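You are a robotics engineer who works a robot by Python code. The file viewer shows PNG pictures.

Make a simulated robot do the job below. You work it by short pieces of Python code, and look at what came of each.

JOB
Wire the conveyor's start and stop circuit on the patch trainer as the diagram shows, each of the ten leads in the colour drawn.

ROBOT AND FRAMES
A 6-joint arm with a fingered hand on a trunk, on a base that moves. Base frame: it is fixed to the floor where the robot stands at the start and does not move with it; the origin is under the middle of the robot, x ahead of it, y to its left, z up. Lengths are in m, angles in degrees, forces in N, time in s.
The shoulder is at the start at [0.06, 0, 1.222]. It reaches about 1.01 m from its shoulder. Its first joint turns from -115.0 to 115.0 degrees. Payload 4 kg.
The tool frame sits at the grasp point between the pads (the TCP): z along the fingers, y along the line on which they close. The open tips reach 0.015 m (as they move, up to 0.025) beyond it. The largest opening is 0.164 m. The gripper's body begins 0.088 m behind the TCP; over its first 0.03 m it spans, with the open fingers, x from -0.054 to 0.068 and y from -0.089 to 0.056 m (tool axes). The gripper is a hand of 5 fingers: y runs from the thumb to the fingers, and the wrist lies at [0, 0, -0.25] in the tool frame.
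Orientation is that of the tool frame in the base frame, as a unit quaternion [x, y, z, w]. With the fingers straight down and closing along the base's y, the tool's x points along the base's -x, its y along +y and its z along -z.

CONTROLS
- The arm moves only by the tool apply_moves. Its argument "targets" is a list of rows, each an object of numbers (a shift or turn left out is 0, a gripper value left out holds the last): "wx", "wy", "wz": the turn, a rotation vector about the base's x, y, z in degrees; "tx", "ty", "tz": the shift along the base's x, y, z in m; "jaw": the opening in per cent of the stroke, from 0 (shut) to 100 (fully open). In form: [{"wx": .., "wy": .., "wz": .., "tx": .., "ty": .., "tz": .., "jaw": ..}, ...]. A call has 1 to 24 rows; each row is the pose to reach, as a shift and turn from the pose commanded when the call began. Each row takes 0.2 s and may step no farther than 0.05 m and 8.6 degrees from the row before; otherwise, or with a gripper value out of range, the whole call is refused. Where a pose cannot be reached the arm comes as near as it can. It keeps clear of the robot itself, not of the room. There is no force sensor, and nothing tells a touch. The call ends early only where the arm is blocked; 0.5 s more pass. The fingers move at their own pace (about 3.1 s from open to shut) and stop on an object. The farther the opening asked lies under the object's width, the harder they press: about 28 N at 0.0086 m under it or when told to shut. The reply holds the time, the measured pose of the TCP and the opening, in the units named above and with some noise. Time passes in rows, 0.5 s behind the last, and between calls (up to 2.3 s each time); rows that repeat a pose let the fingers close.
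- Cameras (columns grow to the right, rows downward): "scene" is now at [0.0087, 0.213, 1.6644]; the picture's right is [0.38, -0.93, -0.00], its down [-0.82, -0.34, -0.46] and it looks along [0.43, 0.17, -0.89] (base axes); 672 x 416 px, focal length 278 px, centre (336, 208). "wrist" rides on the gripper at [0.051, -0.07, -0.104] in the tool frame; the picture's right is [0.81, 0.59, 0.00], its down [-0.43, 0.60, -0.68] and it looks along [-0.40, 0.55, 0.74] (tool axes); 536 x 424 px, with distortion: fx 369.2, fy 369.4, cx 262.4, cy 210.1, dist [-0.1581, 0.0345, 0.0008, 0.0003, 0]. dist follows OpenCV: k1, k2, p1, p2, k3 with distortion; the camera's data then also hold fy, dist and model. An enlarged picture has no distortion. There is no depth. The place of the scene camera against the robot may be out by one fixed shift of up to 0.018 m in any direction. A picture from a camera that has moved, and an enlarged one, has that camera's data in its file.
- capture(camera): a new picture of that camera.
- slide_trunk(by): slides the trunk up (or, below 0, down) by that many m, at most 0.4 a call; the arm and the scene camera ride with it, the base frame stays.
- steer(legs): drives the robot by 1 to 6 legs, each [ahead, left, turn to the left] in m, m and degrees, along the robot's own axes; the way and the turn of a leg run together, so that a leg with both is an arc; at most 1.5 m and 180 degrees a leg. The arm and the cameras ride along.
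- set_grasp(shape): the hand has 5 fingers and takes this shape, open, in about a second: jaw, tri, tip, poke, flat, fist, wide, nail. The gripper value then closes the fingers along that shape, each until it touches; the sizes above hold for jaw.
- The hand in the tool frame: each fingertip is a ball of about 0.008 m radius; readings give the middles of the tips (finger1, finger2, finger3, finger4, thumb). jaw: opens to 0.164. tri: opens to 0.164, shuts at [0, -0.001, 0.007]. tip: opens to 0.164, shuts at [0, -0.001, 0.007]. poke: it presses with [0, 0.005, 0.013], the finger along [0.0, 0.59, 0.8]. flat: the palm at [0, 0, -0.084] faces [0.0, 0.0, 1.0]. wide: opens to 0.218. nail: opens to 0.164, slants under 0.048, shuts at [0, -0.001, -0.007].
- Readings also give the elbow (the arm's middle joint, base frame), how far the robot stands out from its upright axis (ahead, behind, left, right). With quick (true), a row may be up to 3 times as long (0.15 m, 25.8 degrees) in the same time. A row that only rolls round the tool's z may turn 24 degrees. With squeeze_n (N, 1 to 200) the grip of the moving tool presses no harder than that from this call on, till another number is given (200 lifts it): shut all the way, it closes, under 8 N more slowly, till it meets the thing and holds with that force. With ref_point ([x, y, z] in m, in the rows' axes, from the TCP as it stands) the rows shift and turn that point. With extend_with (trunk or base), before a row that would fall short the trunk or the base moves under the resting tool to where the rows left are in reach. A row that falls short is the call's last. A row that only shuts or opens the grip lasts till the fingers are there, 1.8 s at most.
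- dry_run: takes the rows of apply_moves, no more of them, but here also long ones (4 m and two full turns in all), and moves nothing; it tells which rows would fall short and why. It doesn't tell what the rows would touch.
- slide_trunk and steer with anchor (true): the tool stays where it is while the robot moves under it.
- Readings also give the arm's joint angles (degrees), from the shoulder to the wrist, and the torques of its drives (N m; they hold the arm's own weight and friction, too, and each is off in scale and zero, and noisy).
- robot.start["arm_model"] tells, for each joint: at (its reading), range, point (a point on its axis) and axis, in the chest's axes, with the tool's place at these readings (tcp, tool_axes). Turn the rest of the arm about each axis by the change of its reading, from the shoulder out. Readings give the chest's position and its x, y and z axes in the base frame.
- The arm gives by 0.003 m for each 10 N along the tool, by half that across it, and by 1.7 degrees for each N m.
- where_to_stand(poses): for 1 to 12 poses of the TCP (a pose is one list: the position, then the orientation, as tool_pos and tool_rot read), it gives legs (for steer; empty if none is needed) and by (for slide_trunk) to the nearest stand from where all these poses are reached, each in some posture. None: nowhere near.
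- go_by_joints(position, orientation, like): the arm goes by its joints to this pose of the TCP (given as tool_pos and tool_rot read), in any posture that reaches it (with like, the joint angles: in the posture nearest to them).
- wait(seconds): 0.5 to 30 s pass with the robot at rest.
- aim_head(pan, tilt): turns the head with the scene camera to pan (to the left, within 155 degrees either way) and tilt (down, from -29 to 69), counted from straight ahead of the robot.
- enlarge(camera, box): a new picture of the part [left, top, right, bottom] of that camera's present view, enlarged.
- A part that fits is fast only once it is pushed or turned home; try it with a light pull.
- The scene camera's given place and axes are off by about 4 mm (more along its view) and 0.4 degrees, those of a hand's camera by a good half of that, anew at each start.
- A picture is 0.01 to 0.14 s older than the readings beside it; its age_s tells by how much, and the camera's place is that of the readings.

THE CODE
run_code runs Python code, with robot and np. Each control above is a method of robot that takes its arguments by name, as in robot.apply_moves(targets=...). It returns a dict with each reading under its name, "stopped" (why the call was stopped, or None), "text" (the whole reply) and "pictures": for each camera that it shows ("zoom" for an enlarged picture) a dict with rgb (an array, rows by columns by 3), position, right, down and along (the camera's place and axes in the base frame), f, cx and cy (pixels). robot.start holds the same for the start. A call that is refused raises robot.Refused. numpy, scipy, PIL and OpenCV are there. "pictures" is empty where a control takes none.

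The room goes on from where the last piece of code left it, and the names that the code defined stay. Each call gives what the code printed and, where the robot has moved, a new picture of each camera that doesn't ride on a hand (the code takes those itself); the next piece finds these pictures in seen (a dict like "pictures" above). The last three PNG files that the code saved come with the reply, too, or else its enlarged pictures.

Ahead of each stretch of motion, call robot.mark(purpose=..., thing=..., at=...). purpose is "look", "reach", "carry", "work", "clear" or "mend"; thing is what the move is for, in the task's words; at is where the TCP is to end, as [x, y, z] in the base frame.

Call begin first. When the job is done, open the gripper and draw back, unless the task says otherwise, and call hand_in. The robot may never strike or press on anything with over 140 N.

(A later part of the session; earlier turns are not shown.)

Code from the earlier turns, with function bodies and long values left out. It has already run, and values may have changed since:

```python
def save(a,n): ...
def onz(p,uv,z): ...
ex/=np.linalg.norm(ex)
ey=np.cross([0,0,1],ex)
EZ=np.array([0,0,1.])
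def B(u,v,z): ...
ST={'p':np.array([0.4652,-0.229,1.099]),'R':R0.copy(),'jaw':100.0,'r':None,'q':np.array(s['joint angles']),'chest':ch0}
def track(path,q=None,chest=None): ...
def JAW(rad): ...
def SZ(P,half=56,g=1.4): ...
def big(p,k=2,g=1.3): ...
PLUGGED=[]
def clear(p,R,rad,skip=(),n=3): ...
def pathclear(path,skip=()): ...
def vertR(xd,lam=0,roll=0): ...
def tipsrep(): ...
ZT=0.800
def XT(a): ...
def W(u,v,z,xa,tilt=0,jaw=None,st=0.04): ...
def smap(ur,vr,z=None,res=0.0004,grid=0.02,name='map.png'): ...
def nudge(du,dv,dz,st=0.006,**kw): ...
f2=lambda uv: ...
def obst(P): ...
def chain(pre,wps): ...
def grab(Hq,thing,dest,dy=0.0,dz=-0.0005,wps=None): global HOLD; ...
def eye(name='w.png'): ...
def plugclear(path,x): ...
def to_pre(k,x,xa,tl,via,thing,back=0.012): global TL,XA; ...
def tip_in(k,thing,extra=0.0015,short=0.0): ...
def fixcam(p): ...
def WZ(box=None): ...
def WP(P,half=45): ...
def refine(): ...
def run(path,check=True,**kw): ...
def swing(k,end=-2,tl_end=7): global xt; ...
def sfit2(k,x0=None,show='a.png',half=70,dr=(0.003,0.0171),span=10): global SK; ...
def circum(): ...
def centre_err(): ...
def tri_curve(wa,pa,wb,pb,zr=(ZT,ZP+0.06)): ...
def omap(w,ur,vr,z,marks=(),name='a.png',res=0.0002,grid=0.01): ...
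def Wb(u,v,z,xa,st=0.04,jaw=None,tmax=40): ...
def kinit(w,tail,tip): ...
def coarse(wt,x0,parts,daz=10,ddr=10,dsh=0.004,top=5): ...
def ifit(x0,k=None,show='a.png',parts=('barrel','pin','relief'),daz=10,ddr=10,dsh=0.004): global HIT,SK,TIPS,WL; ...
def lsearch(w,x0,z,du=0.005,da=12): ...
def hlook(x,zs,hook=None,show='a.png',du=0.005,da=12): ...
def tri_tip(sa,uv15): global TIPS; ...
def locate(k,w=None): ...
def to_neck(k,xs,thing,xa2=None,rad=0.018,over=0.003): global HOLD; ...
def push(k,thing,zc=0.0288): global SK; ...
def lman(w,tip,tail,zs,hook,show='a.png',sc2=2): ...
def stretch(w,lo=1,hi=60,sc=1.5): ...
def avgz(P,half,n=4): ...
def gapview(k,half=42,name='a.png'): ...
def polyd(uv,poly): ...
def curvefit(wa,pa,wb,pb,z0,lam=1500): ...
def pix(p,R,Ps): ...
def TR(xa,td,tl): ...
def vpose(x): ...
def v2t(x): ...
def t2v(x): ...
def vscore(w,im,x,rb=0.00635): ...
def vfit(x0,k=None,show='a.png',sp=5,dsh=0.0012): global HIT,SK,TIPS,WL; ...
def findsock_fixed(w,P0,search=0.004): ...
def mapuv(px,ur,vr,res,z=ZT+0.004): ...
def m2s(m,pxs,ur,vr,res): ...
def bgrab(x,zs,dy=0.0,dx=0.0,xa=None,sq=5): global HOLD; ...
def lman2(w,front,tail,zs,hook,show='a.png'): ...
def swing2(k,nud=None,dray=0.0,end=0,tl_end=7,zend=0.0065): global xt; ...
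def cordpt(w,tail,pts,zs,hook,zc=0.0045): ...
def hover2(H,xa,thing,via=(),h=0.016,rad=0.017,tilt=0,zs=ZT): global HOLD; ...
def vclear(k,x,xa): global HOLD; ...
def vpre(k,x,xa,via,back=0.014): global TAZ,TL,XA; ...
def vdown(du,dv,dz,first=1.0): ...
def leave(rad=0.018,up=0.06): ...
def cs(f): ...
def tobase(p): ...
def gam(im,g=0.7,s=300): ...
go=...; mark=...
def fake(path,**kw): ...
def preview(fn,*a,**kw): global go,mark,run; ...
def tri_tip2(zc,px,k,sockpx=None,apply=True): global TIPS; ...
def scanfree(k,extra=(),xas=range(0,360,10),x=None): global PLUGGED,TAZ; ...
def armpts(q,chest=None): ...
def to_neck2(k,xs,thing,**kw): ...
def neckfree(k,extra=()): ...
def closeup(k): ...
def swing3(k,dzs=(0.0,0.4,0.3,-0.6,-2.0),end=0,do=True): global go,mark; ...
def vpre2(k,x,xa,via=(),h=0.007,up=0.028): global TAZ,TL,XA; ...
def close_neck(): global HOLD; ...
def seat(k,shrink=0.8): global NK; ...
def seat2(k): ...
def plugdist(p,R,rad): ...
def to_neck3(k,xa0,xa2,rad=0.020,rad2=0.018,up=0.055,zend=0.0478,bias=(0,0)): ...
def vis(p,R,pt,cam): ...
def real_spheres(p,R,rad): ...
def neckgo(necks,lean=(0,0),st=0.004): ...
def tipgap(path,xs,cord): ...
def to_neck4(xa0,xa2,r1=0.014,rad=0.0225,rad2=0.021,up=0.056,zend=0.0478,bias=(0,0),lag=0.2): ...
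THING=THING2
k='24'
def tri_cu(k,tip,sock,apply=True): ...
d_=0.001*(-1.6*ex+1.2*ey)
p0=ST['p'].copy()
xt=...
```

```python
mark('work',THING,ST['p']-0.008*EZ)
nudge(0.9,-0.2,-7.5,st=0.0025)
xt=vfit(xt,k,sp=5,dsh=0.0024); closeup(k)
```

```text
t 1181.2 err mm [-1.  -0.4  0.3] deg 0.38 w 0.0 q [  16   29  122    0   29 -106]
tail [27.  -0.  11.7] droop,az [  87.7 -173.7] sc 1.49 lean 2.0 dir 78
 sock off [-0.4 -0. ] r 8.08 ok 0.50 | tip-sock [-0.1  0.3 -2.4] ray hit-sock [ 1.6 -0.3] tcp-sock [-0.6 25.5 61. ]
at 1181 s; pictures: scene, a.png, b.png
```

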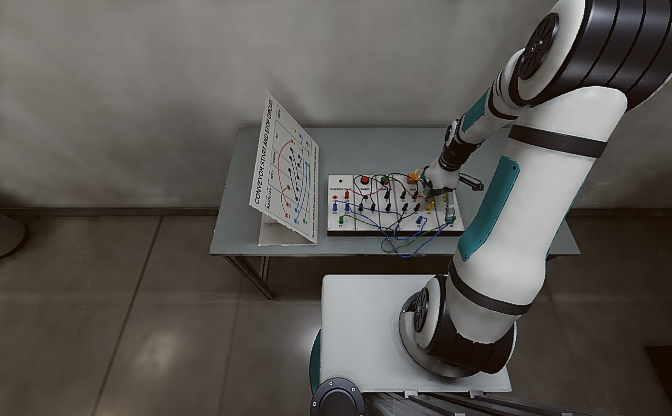

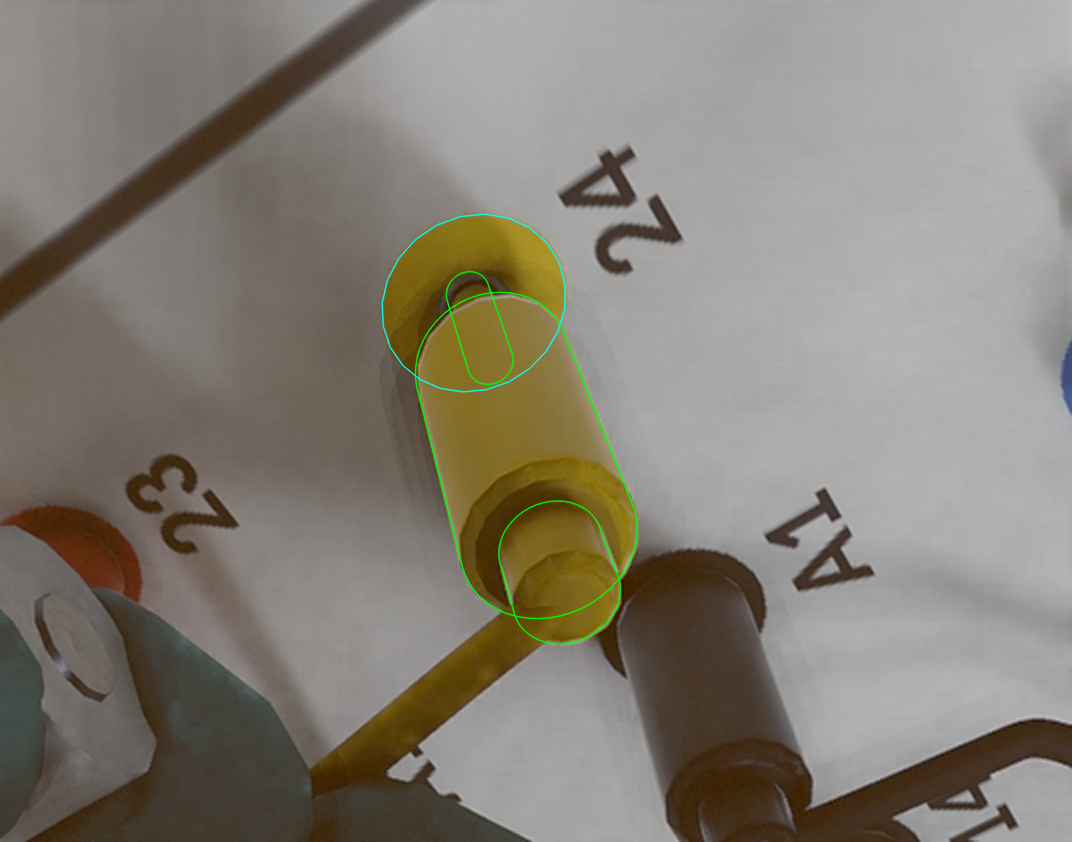

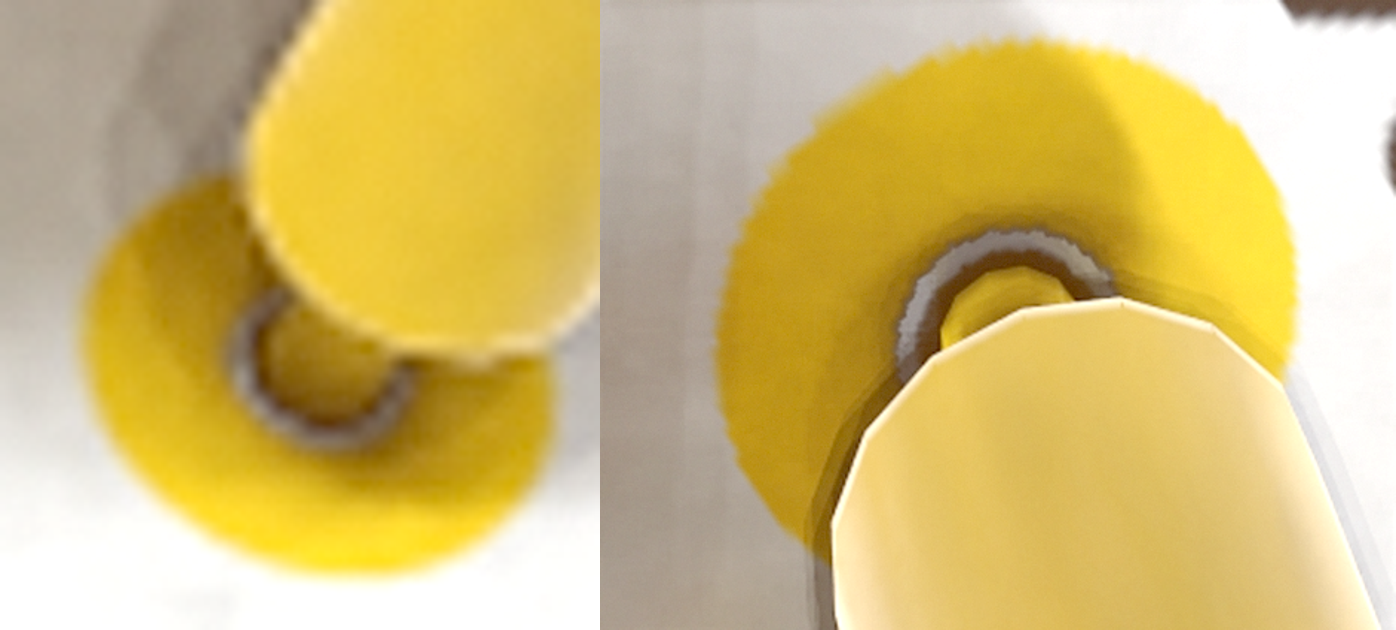

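```python
xs=sfit2(k,dr=(0.001,0.006),span=8,show=None)
neckgo([(28.0,0.2,10),(29.3,0.2,6.0)])
xs=sfit2(k,dr=(0.001,0.006),span=10); w=eye(); s2=SZ(B(0.31,0.0,0.87),half=40); save(big(s2,1.6,1.5),'b.png')
```

```text
depth 3.7 lean [0.1 1.8] sc 1.56 r 8.10 ok 0.49 | rear-sock [-0.1 -1.4 42.3] tcp-sock [-0.5 25.5 61. ] neck in tool [27.  -0.4 15.2]
[[1.2, 28.4, 57.5], [1.2, 29.7, 53.5]] [((0.0058, 'plug 23', 'tip126'), 2), ((0.0079, 'plug 23', 'tip126'), 1)]
t 1182.1 err mm [-1.7  0.1  0.9] deg 0.25 w 0.0 q [  16   31  121    0   29 -106]
depth 3.7 lean [-0.4 -0.5] sc 1.57 r 8.10 ok 0.61 | rear-sock [ 0.3  0.4 42.3] tcp-sock [ 0.7 29.3 54.4] neck in tool [28.8  0.4  8.4]
at 1182 s; pictures: scene, a.png, w.png, b.png
```

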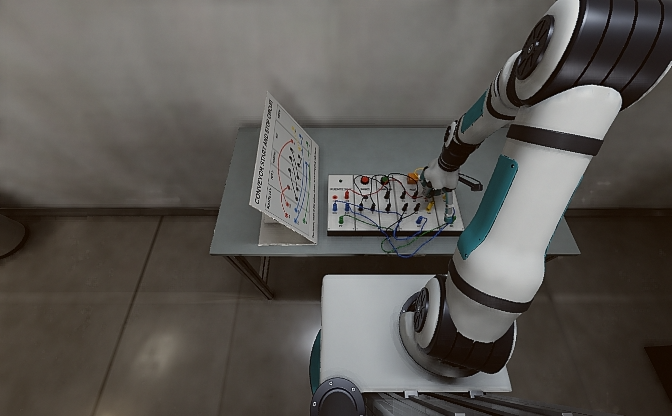

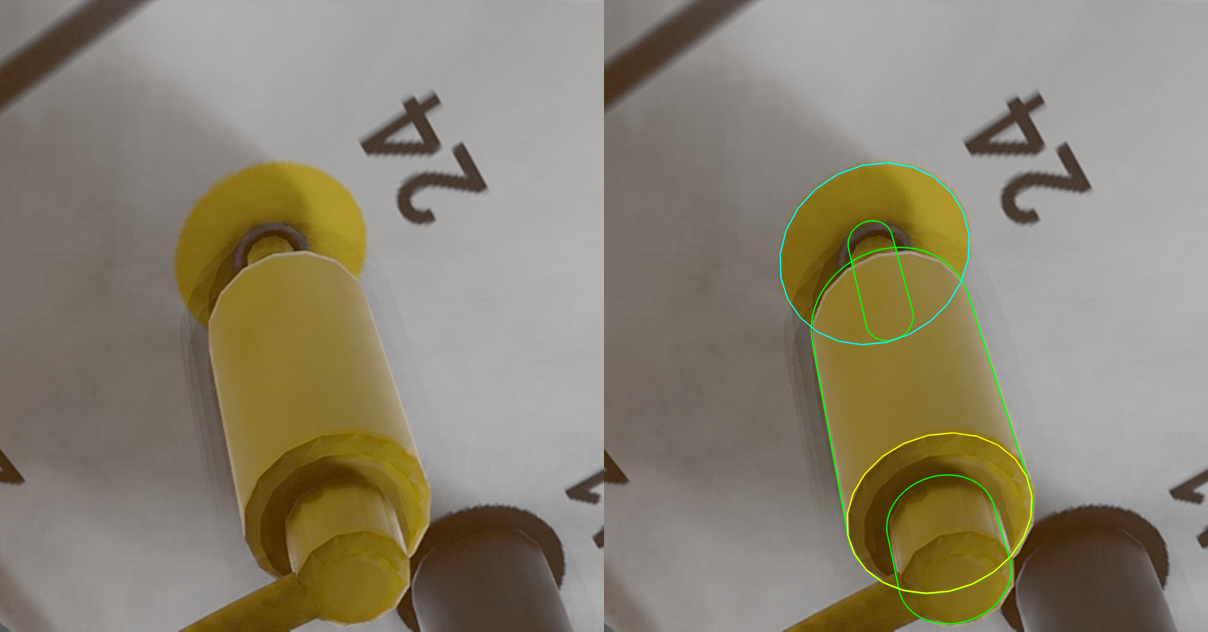

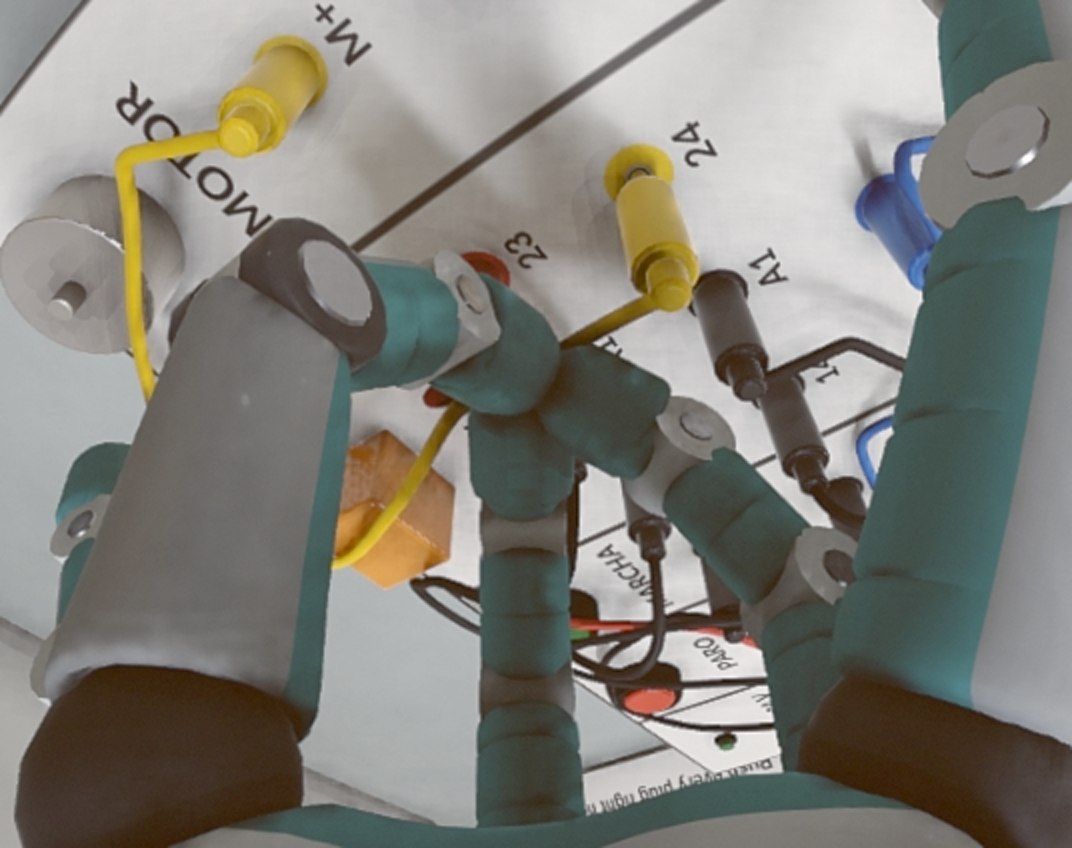

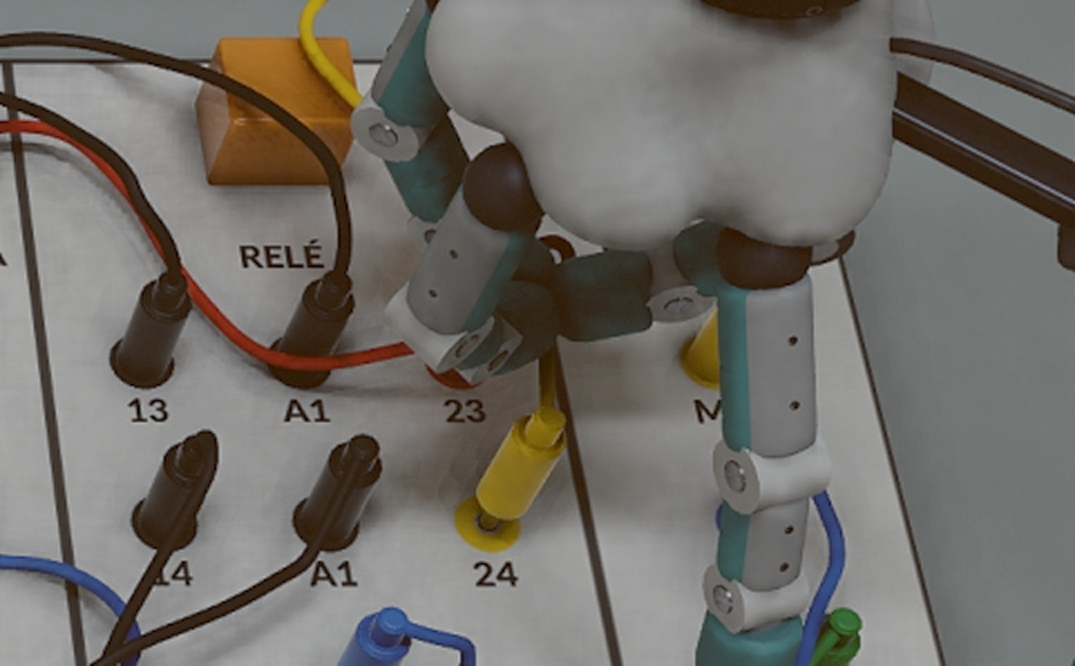

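```python
HOLD=False
cord=np.array([[0.3,0.4,50],[0.7,29.3,55],[-10,58,55]],float)
pth=to_neck4(270,280,bias=(0.3,0.8),lag=0.1,rad=0.021,rad2=0.020,up=0.055); g=tipgap(pth,xs,cord); print(g)
if g[1:].min()>2 and pathclear(pth)[0][0][0]>0.001:
    mark('reach',THING,pth[-1][0]); run(pth); XA=280
    xs=sfit2(k,dr=(0.001,0.006),span=14); w=eye()
```

```text
[[2.5, 29.2, 53.5], [2.4, 26.1, 54.1], [2.3, 19.7, 54.1], [2.2, 13.4, 53.3], [2.1, 7.1, 50.1], [2.0, 0.7, 46.9]] [((0.0058, 'plug 23', 'tip126'), 0), ((0.0084, 'plug 23', 'tip126'), 1)] (np.float64(2.2392595058911127), np.float64(21.641173052862882))
[[21.4  6.  11.4 -0.3 26.1 -3.3]
 [20.4 10.2  7.3  2.6 25.   0.8]
 [17.7 13.2  3.4  4.5 20.9  5.9]
 [14.  13.2  1.8  4.  15.1  7.7]
 [10.5 13.5  1.6  6.3  9.4  8.6]
 [ 7.4 12.9  4.2 10.   4.3  8.5]]
at 1182 s; pictures: none, as the robot has not moved
```

```python
off=ST['p']-ST['pm']
pth=to_neck4(270,274,r1=0.016,bias=(0.0,0.8),lag=0.1,rad=0.022,rad2=0.021,up=0.0555)
pth=[(p_-0.001*b_*ex,R_,j_) for (p_,R_,j_),b_ in zip(pth,(0,0.8,1.8,2.0,1.5,0.3))]
g=tipgap([(p_-off,R_,j_) for p_,R_,j_ in pth],xs,cord); print(g,pathclear(pth))
if g[1:].min()>2 and pathclear(pth)[0][0][0]>0.001:
    mark('reach',THING,pth[-1][0]); run(pth); XA=274
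    xs=sfit2(k,dr=(0.001,0.006),span=14); w=eye()
```

```text
[[2.5, 29.2, 53.5], [2.4, 26.1, 54.6], [2.2, 19.7, 54.6], [2.1, 13.4, 53.7], [1.9, 7.1, 50.3], [1.7, 0.7, 46.9]] [((0.0055, 'plug 23', 'tip126'), 0), ((0.009, 'plug 23', 'tip126'), 1)] (np.float64(1.1289170827911903), np.float64(21.62543331056736))
[[21.3  6.3 11.8  3.  27.8 -0.9]
 [19.8  9.6  9.8  6.9 27.8  3.8]
 [15.6 10.6  7.7  9.4 24.1  8.7]
 [11.4 10.3  6.6  9.4 18.9 11.4]
 [ 7.9 11.2  6.1 10.6 13.4 11.8]
 [ 6.1 11.7  6.9 12.5  7.4 10.7]] [((0.0055, 'plug 23', 'tip126'), 0), ((0.0096, 'plug 23', 'tip126'), 1)]
t 1184.3 err mm [ 0.  -1.6  1.2] deg 0.45 w 0.0264 q [  17   29  126    0   26 -110]
depth 1.2 lean [6.1 1.3] sc 1.33 r 8.12 ok 0.79 | rear-sock [-5.1 -1.1 44.5] tcp-sock [ 0.2 -0.2 48.1] neck in tool [ 0.6  5.7 -0.1]
at 1184 s; pictures: scene, a.png, w.png
```

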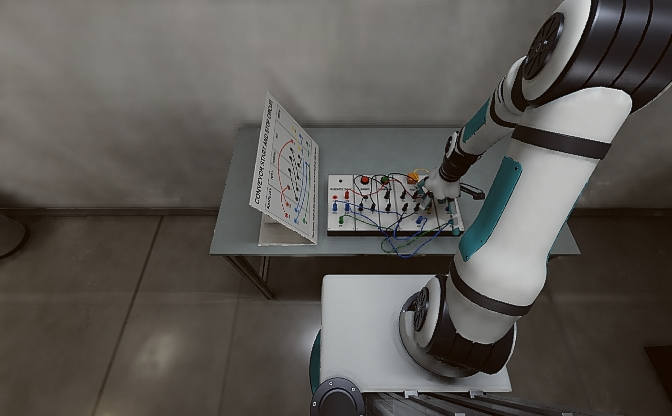

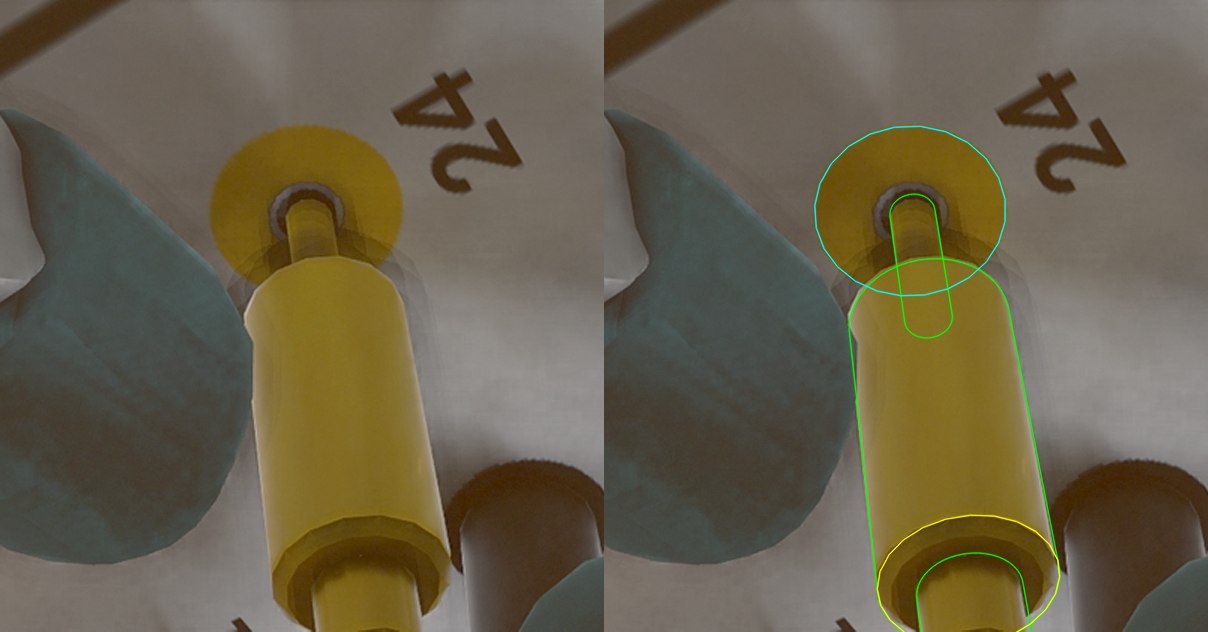

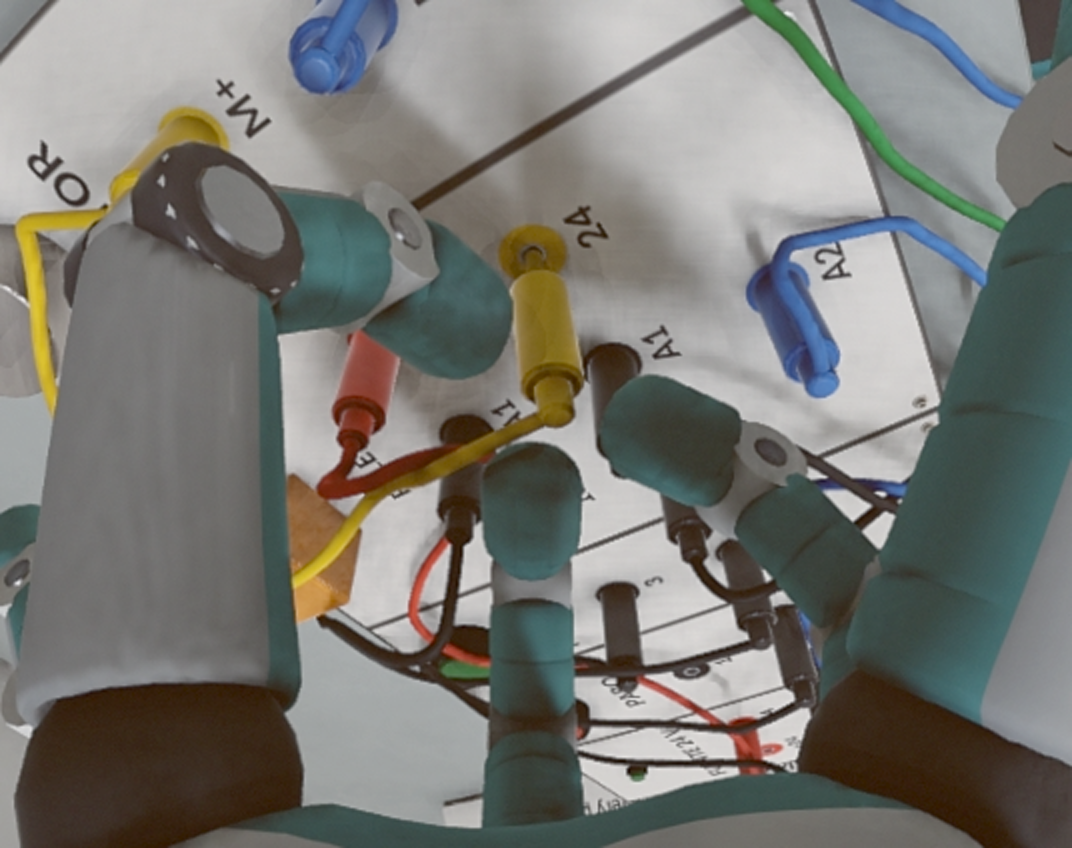

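```python
ok=seat(k,shrink=0.85); w=eye()
```

```text
t 1185.4 err mm [0.7 0.5 0.5] deg 0.54 w 0.0016 q [  16   29  126    0   25 -109]
cup [-0.6  0.6] r 9.6 z -7.1 off socket [-4.6  1.3] height 46.8
cup [-0.6  0.6] r 9.6 z -7.1 off socket [-5.6  1.7] height 46.8
t 1187.1 err mm [0.5 1.5 7.6] deg 0.32 w 0.0008 q [  17   31  125    0   24 -110]
cup [-0.3  1.2] r 8.6 z -6.9 off socket [-0.8  0.7] height 34.4
[ 0.1 -0.   0. ] 0.007986364413253915 0.7083333333333334
at 1187 s; pictures: scene, a.png, w.png
```

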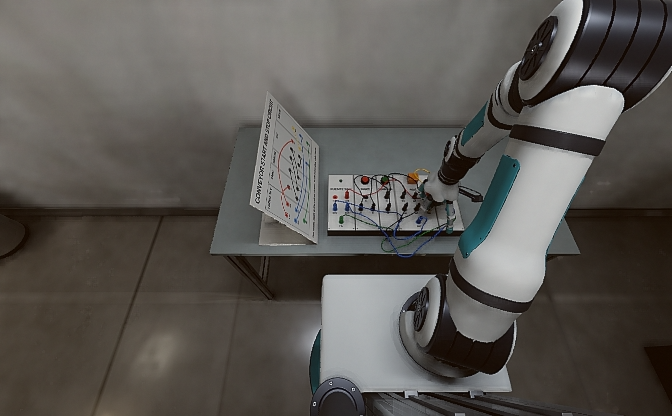

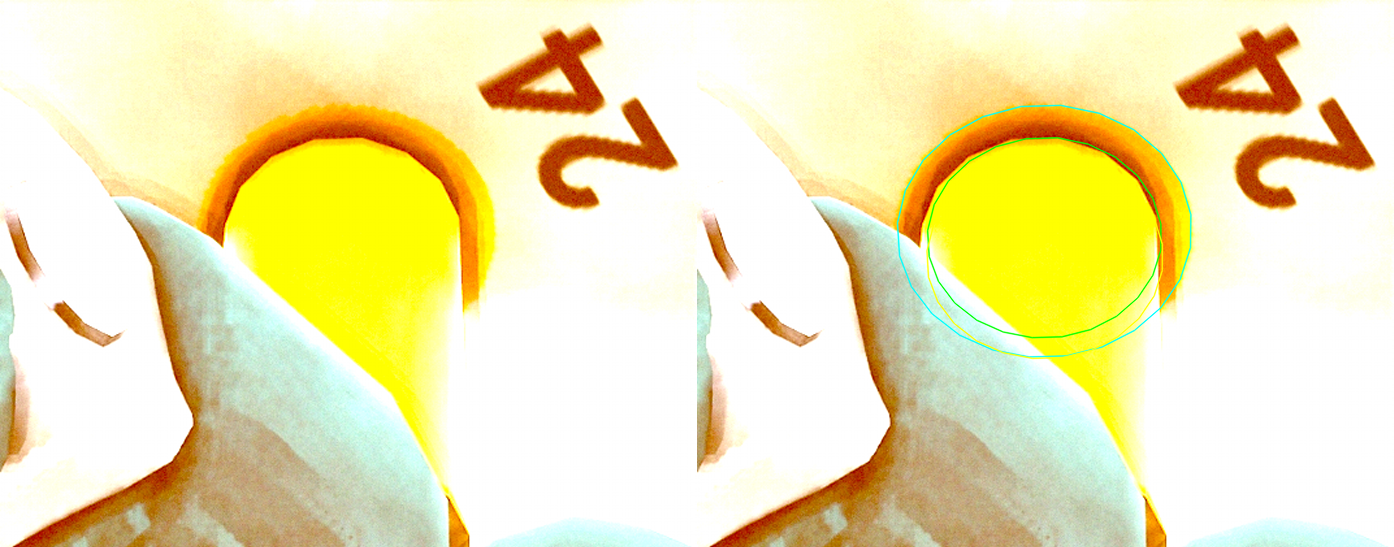

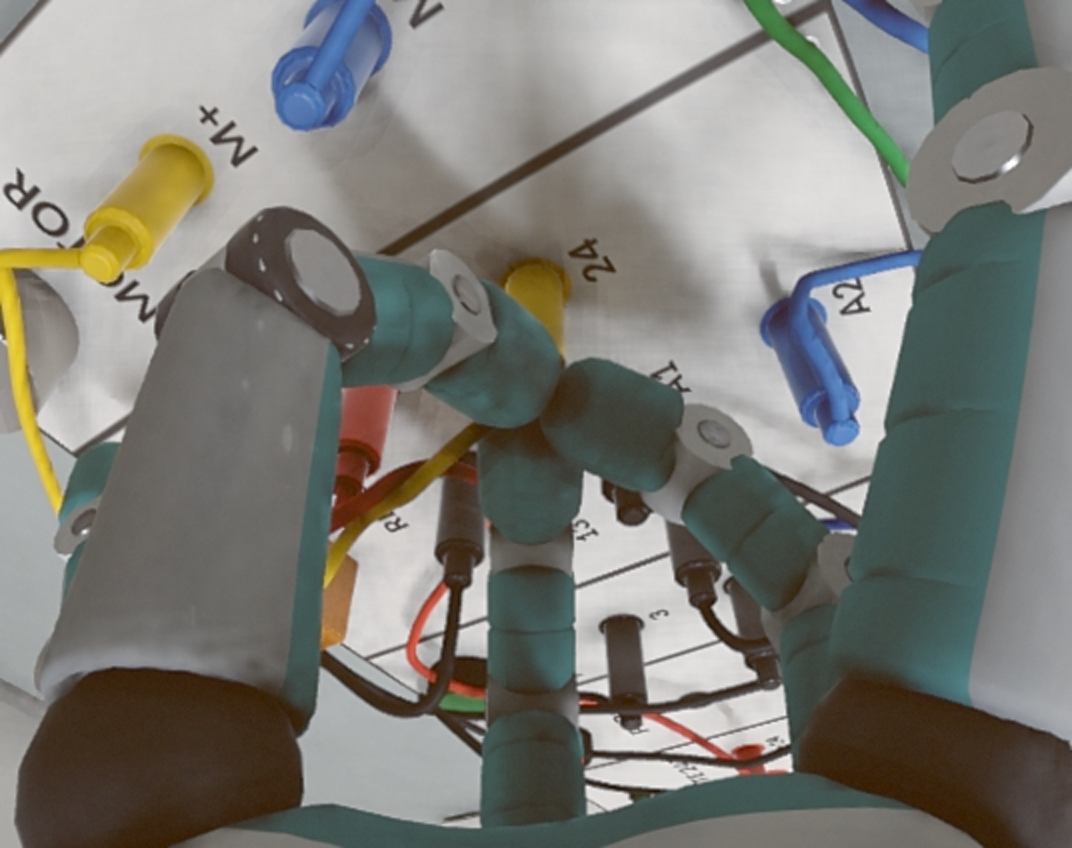

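```python
PLUGGED.append(k)
s1=SZ(B(0.06,0.02,0.86),half=45); save(big(s1,1.8,1.5),'a.png')
m=smap((0.40,0.72),(-0.20,0.10),res=0.0004)
print(len(PLUGGED))
```

```text
18
at 1187 s; pictures: a.png, map.png
```

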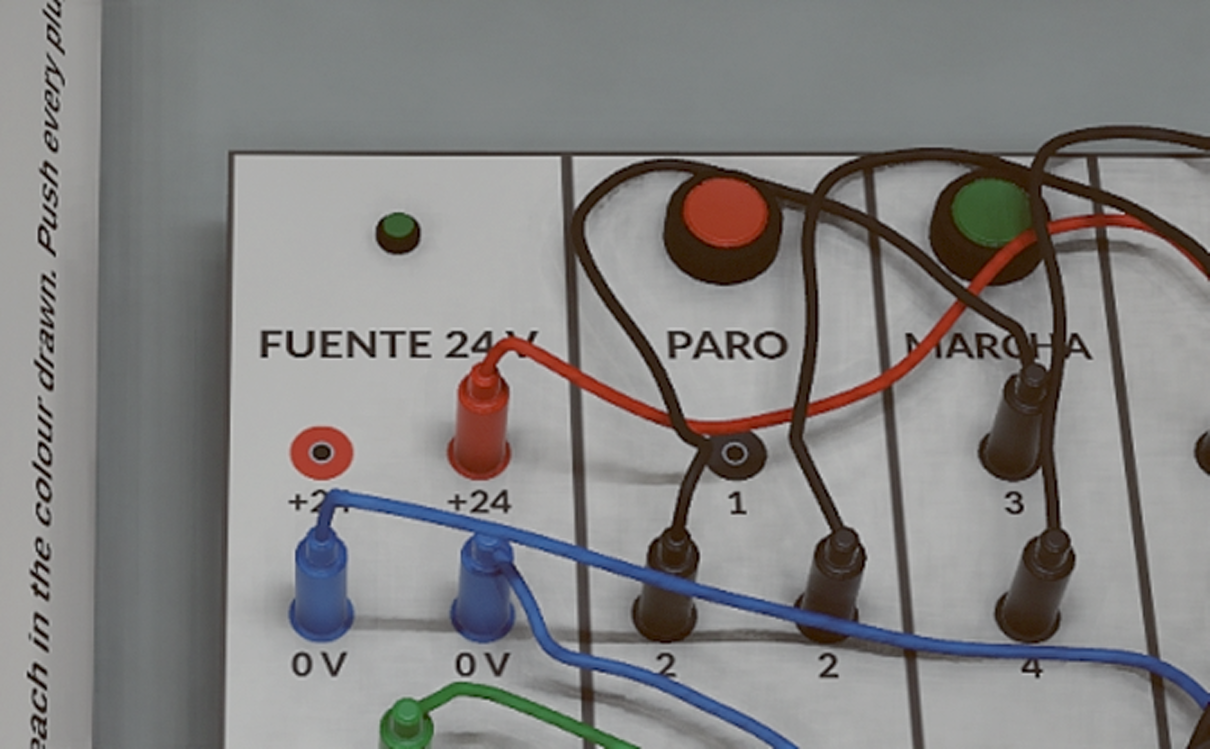

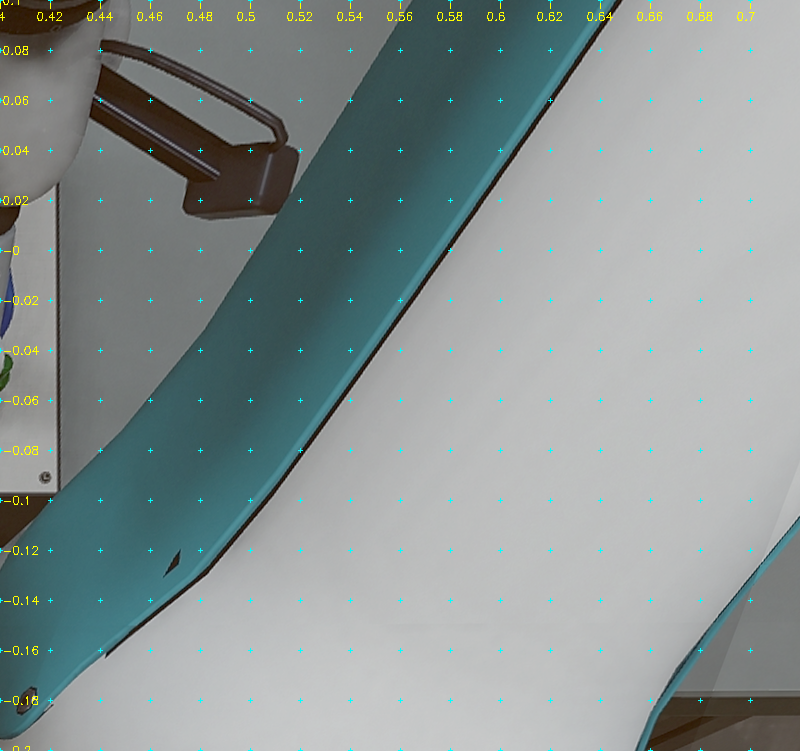

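```python
HOLD=False
pre=leave()
THING2='red lead (+24 V to 1)'
wps=[W(0.34,-0.04,0.985,225,jaw=JAW(0.017)),W(0.46,-0.04,0.99,125),W(0.555,-0.038,0.93,45),W(0.572,-0.036,0.865,25,st=0.025)]
path=chain(pre,wps); print(len(pre),len(path),track(path)[1:],pathclear(path[len(pre):]),pathclear(path[:len(pre)],skip=('plug 24',)))
mark('clear',THING,pre[-1][0]); run(path[:len(pre)])
THING=THING2; mark('reach',THING,B(0.572,-0.036,0.803)); run(path[len(pre):])
w=WZ(); save(big(w,2,1.6),'w.png'); omap(w,(0.48,0.68),(-0.13,0.06),ZT+0.005)
```

```text
6 39 (np.float64(6.878645850472822), np.float64(20.5162205795192)) [((0.05, 'bench', 'tip54'), 32), ((0.0533, 'plug 24', 'tip126'), 0)] [((0.008, 'plug A1B', 'f126'), 0), ((0.0088, 'plug A1B', 'f126'), 1)]
t 1188.8 err mm [ 0.3  0.2 -0.6] deg 0.51 w 0.0196 q [  17   21  127    0   32 -110]
t 1196.6 err mm [1.8 0.7 1.4] deg 0.39 w 0.0176 q [ 45  47  96   0  37 110]
at 1197 s; pictures: scene, w.png, a.png
```

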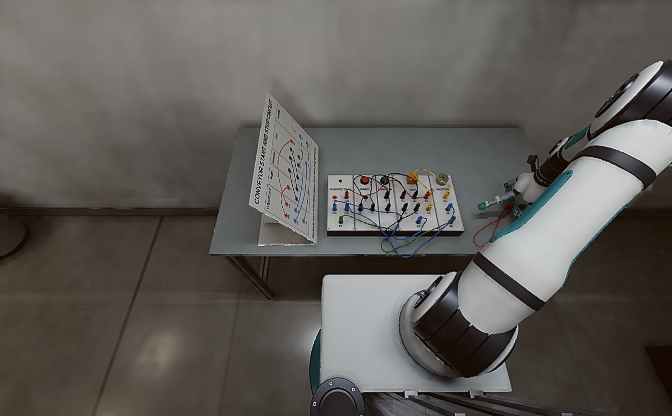

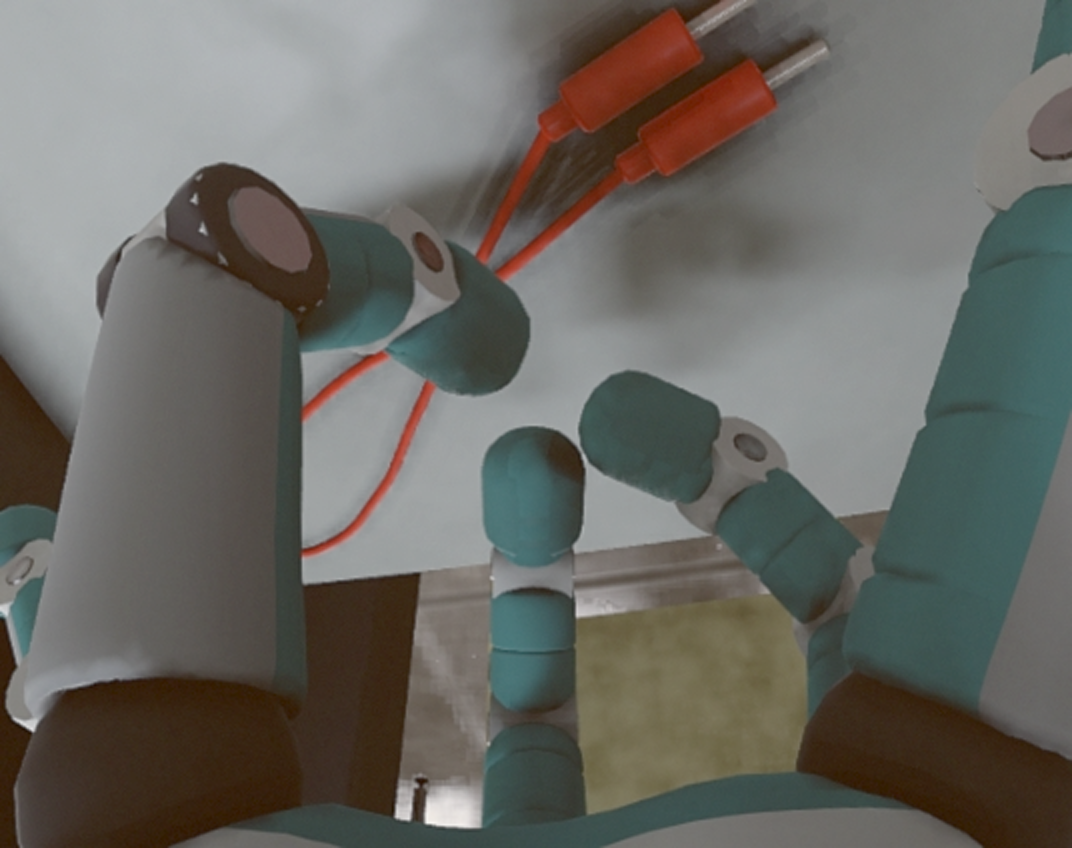

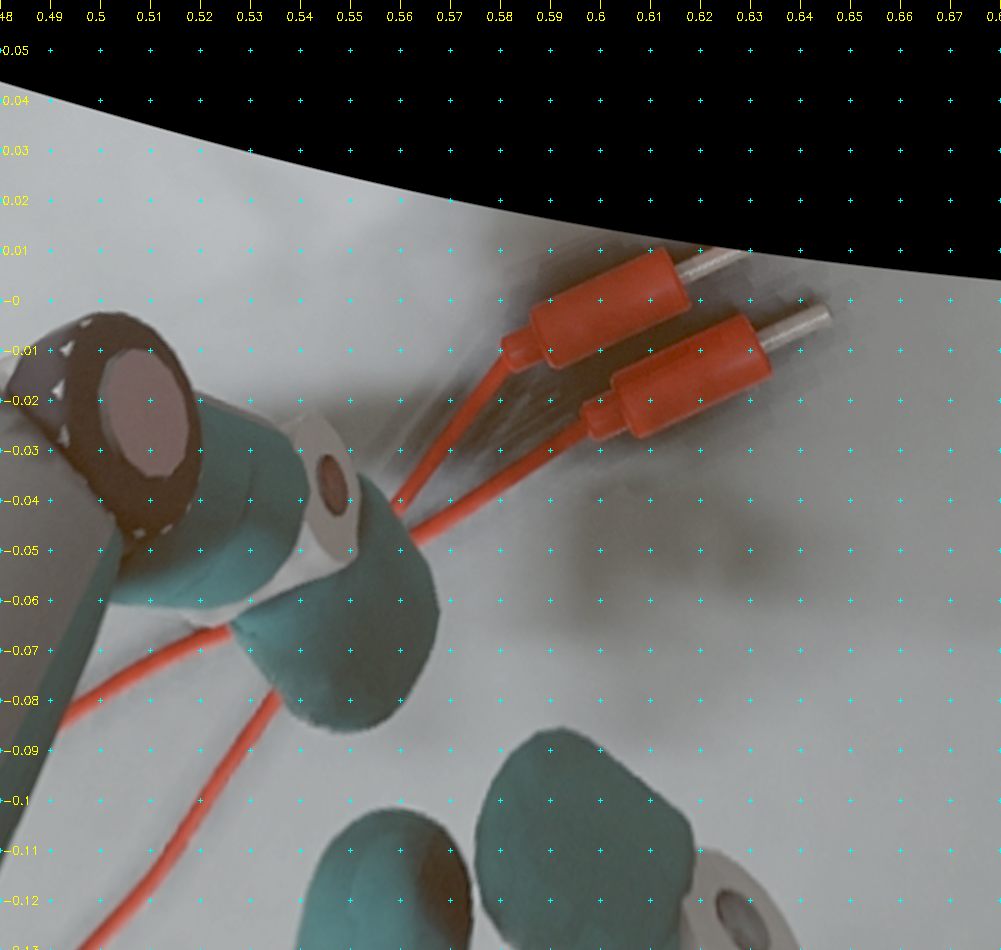

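```python
s=SZ(B(0.55,-0.05,0.805),half=30); save(big(s,1.8,1.7),'a.png')
z_=WZ([200,20,400,200]); save(big(z_,2,1.7),'b.png')
```

```text
at 1197 s; pictures: a.png, b.png
```

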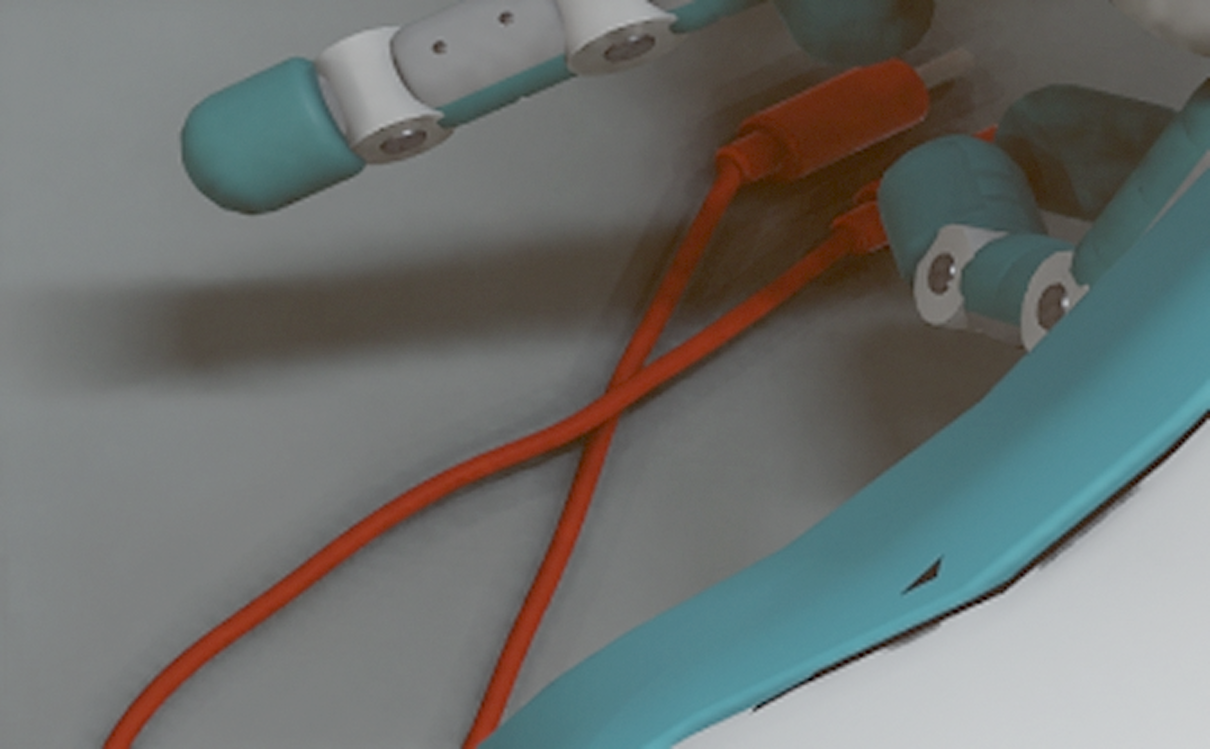

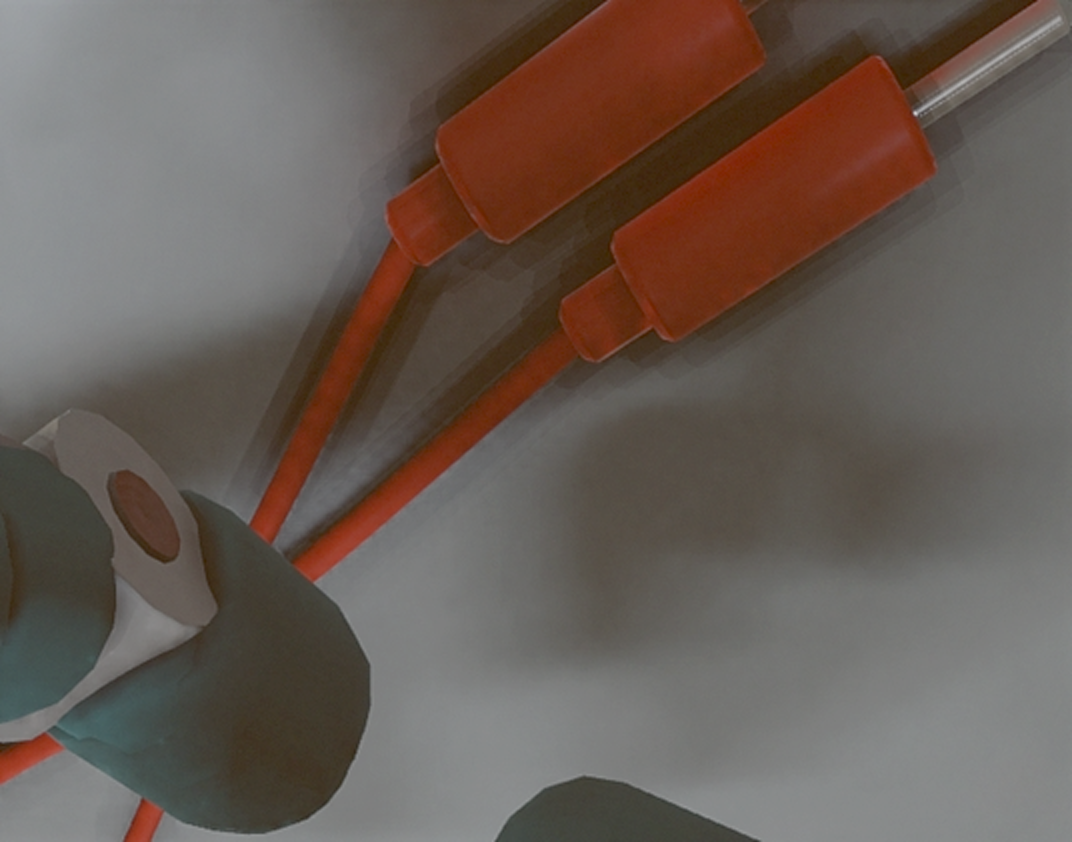

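```python
tipsrep()
Hs,a=cordpt(w,(622,170),[(570,215),(503,276)],ZT,0.026,zc=0.0058)
Hn,an=cordpt(w,(545,130),[(515,190),(484,258)],ZT,0.026,zc=0.0042)
R1=vertR(XT(a)); print(np.round(1000*R1.T@(Hn-Hs),1))
Pn=[onz(w,f2(p),ZT+0.0042) for p in [(545,132),(515,190),(484,258)]]; print(np.round(1000*(np.array(Pn)-Hs)@R1,1))
print(clear(Hs,R1,0.0135,skip=('bench',)))
```

```text
tips r [119.2  17.6  17.9 118.6  16.9] az [ -18.1   53.8  124.  -162.   -91.4] z [-11.4  -6.7  -7.1 -10.6  -7.1] tcp [ 0.5738 -0.0353  0.8664] tq [-0.75, -34.07, -0.16, -7.16]
hook [ 0.5824 -0.0342  0.803 ] cord dir 35 s [ 8. 25. 49.] in tool [ 8.   2.7 63.5]
hook [ 0.571  -0.0257  0.803 ] cord dir 56 s [ 8. 25. 46.] in tool [ 1.2 -9.8 63.5]
[ -4.5 -13.5   0. ]
[[ 11.7 -18.8  -1.2]
 [ -3.7 -13.8  -1.2]
 [-22.9  -6.5  -1.2]]
[(0.0596, 'box', 'tip198'), (0.0984, 'plug PER', 'tip198'), (0.101, 'plug M-', 'tip198')]
at 1197 s; pictures: none, as the robot has not moved
```

```python
R1=vertR(XT(35)); Hq=Hs+R1@np.array([0,0.0048,0])
mark('reach',THING,Hq); go([(Hq+0.03*EZ,R1,JAW(0.013),0.02),(Hq+0.012*EZ,R1,None,0.01)])
w=WZ(); save(big(w,2,1.6),'w.png'); tipsrep()
s=SZ(B(0.57,-0.035,0.805),half=24); save(big(s,1.6,1.9),'a.png')
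print('S in tool',np.round(1000*ST['Rm'].T@(Hs-ST['pm']),1))
```

```text
t 1197.9 err mm [-0.7  2.6 -0.1] deg 0.17 w 0.0114 q [ 46  54  92   0  34 100]
tips r [116.5  11.2  11.5 116.8  11.2] az [ -18.1   48.6  126.9 -161.5  -91. ] z [ -8.9  -8.5  -8.7 -10.7  -8.8] tcp [ 0.5845 -0.0355  0.8149] tq [-0.73, -35.64, -0.08, -6.66]
S in tool [-0.9 -2.3 11.9]
at 1198 s; pictures: scene, w.png, a.png
```

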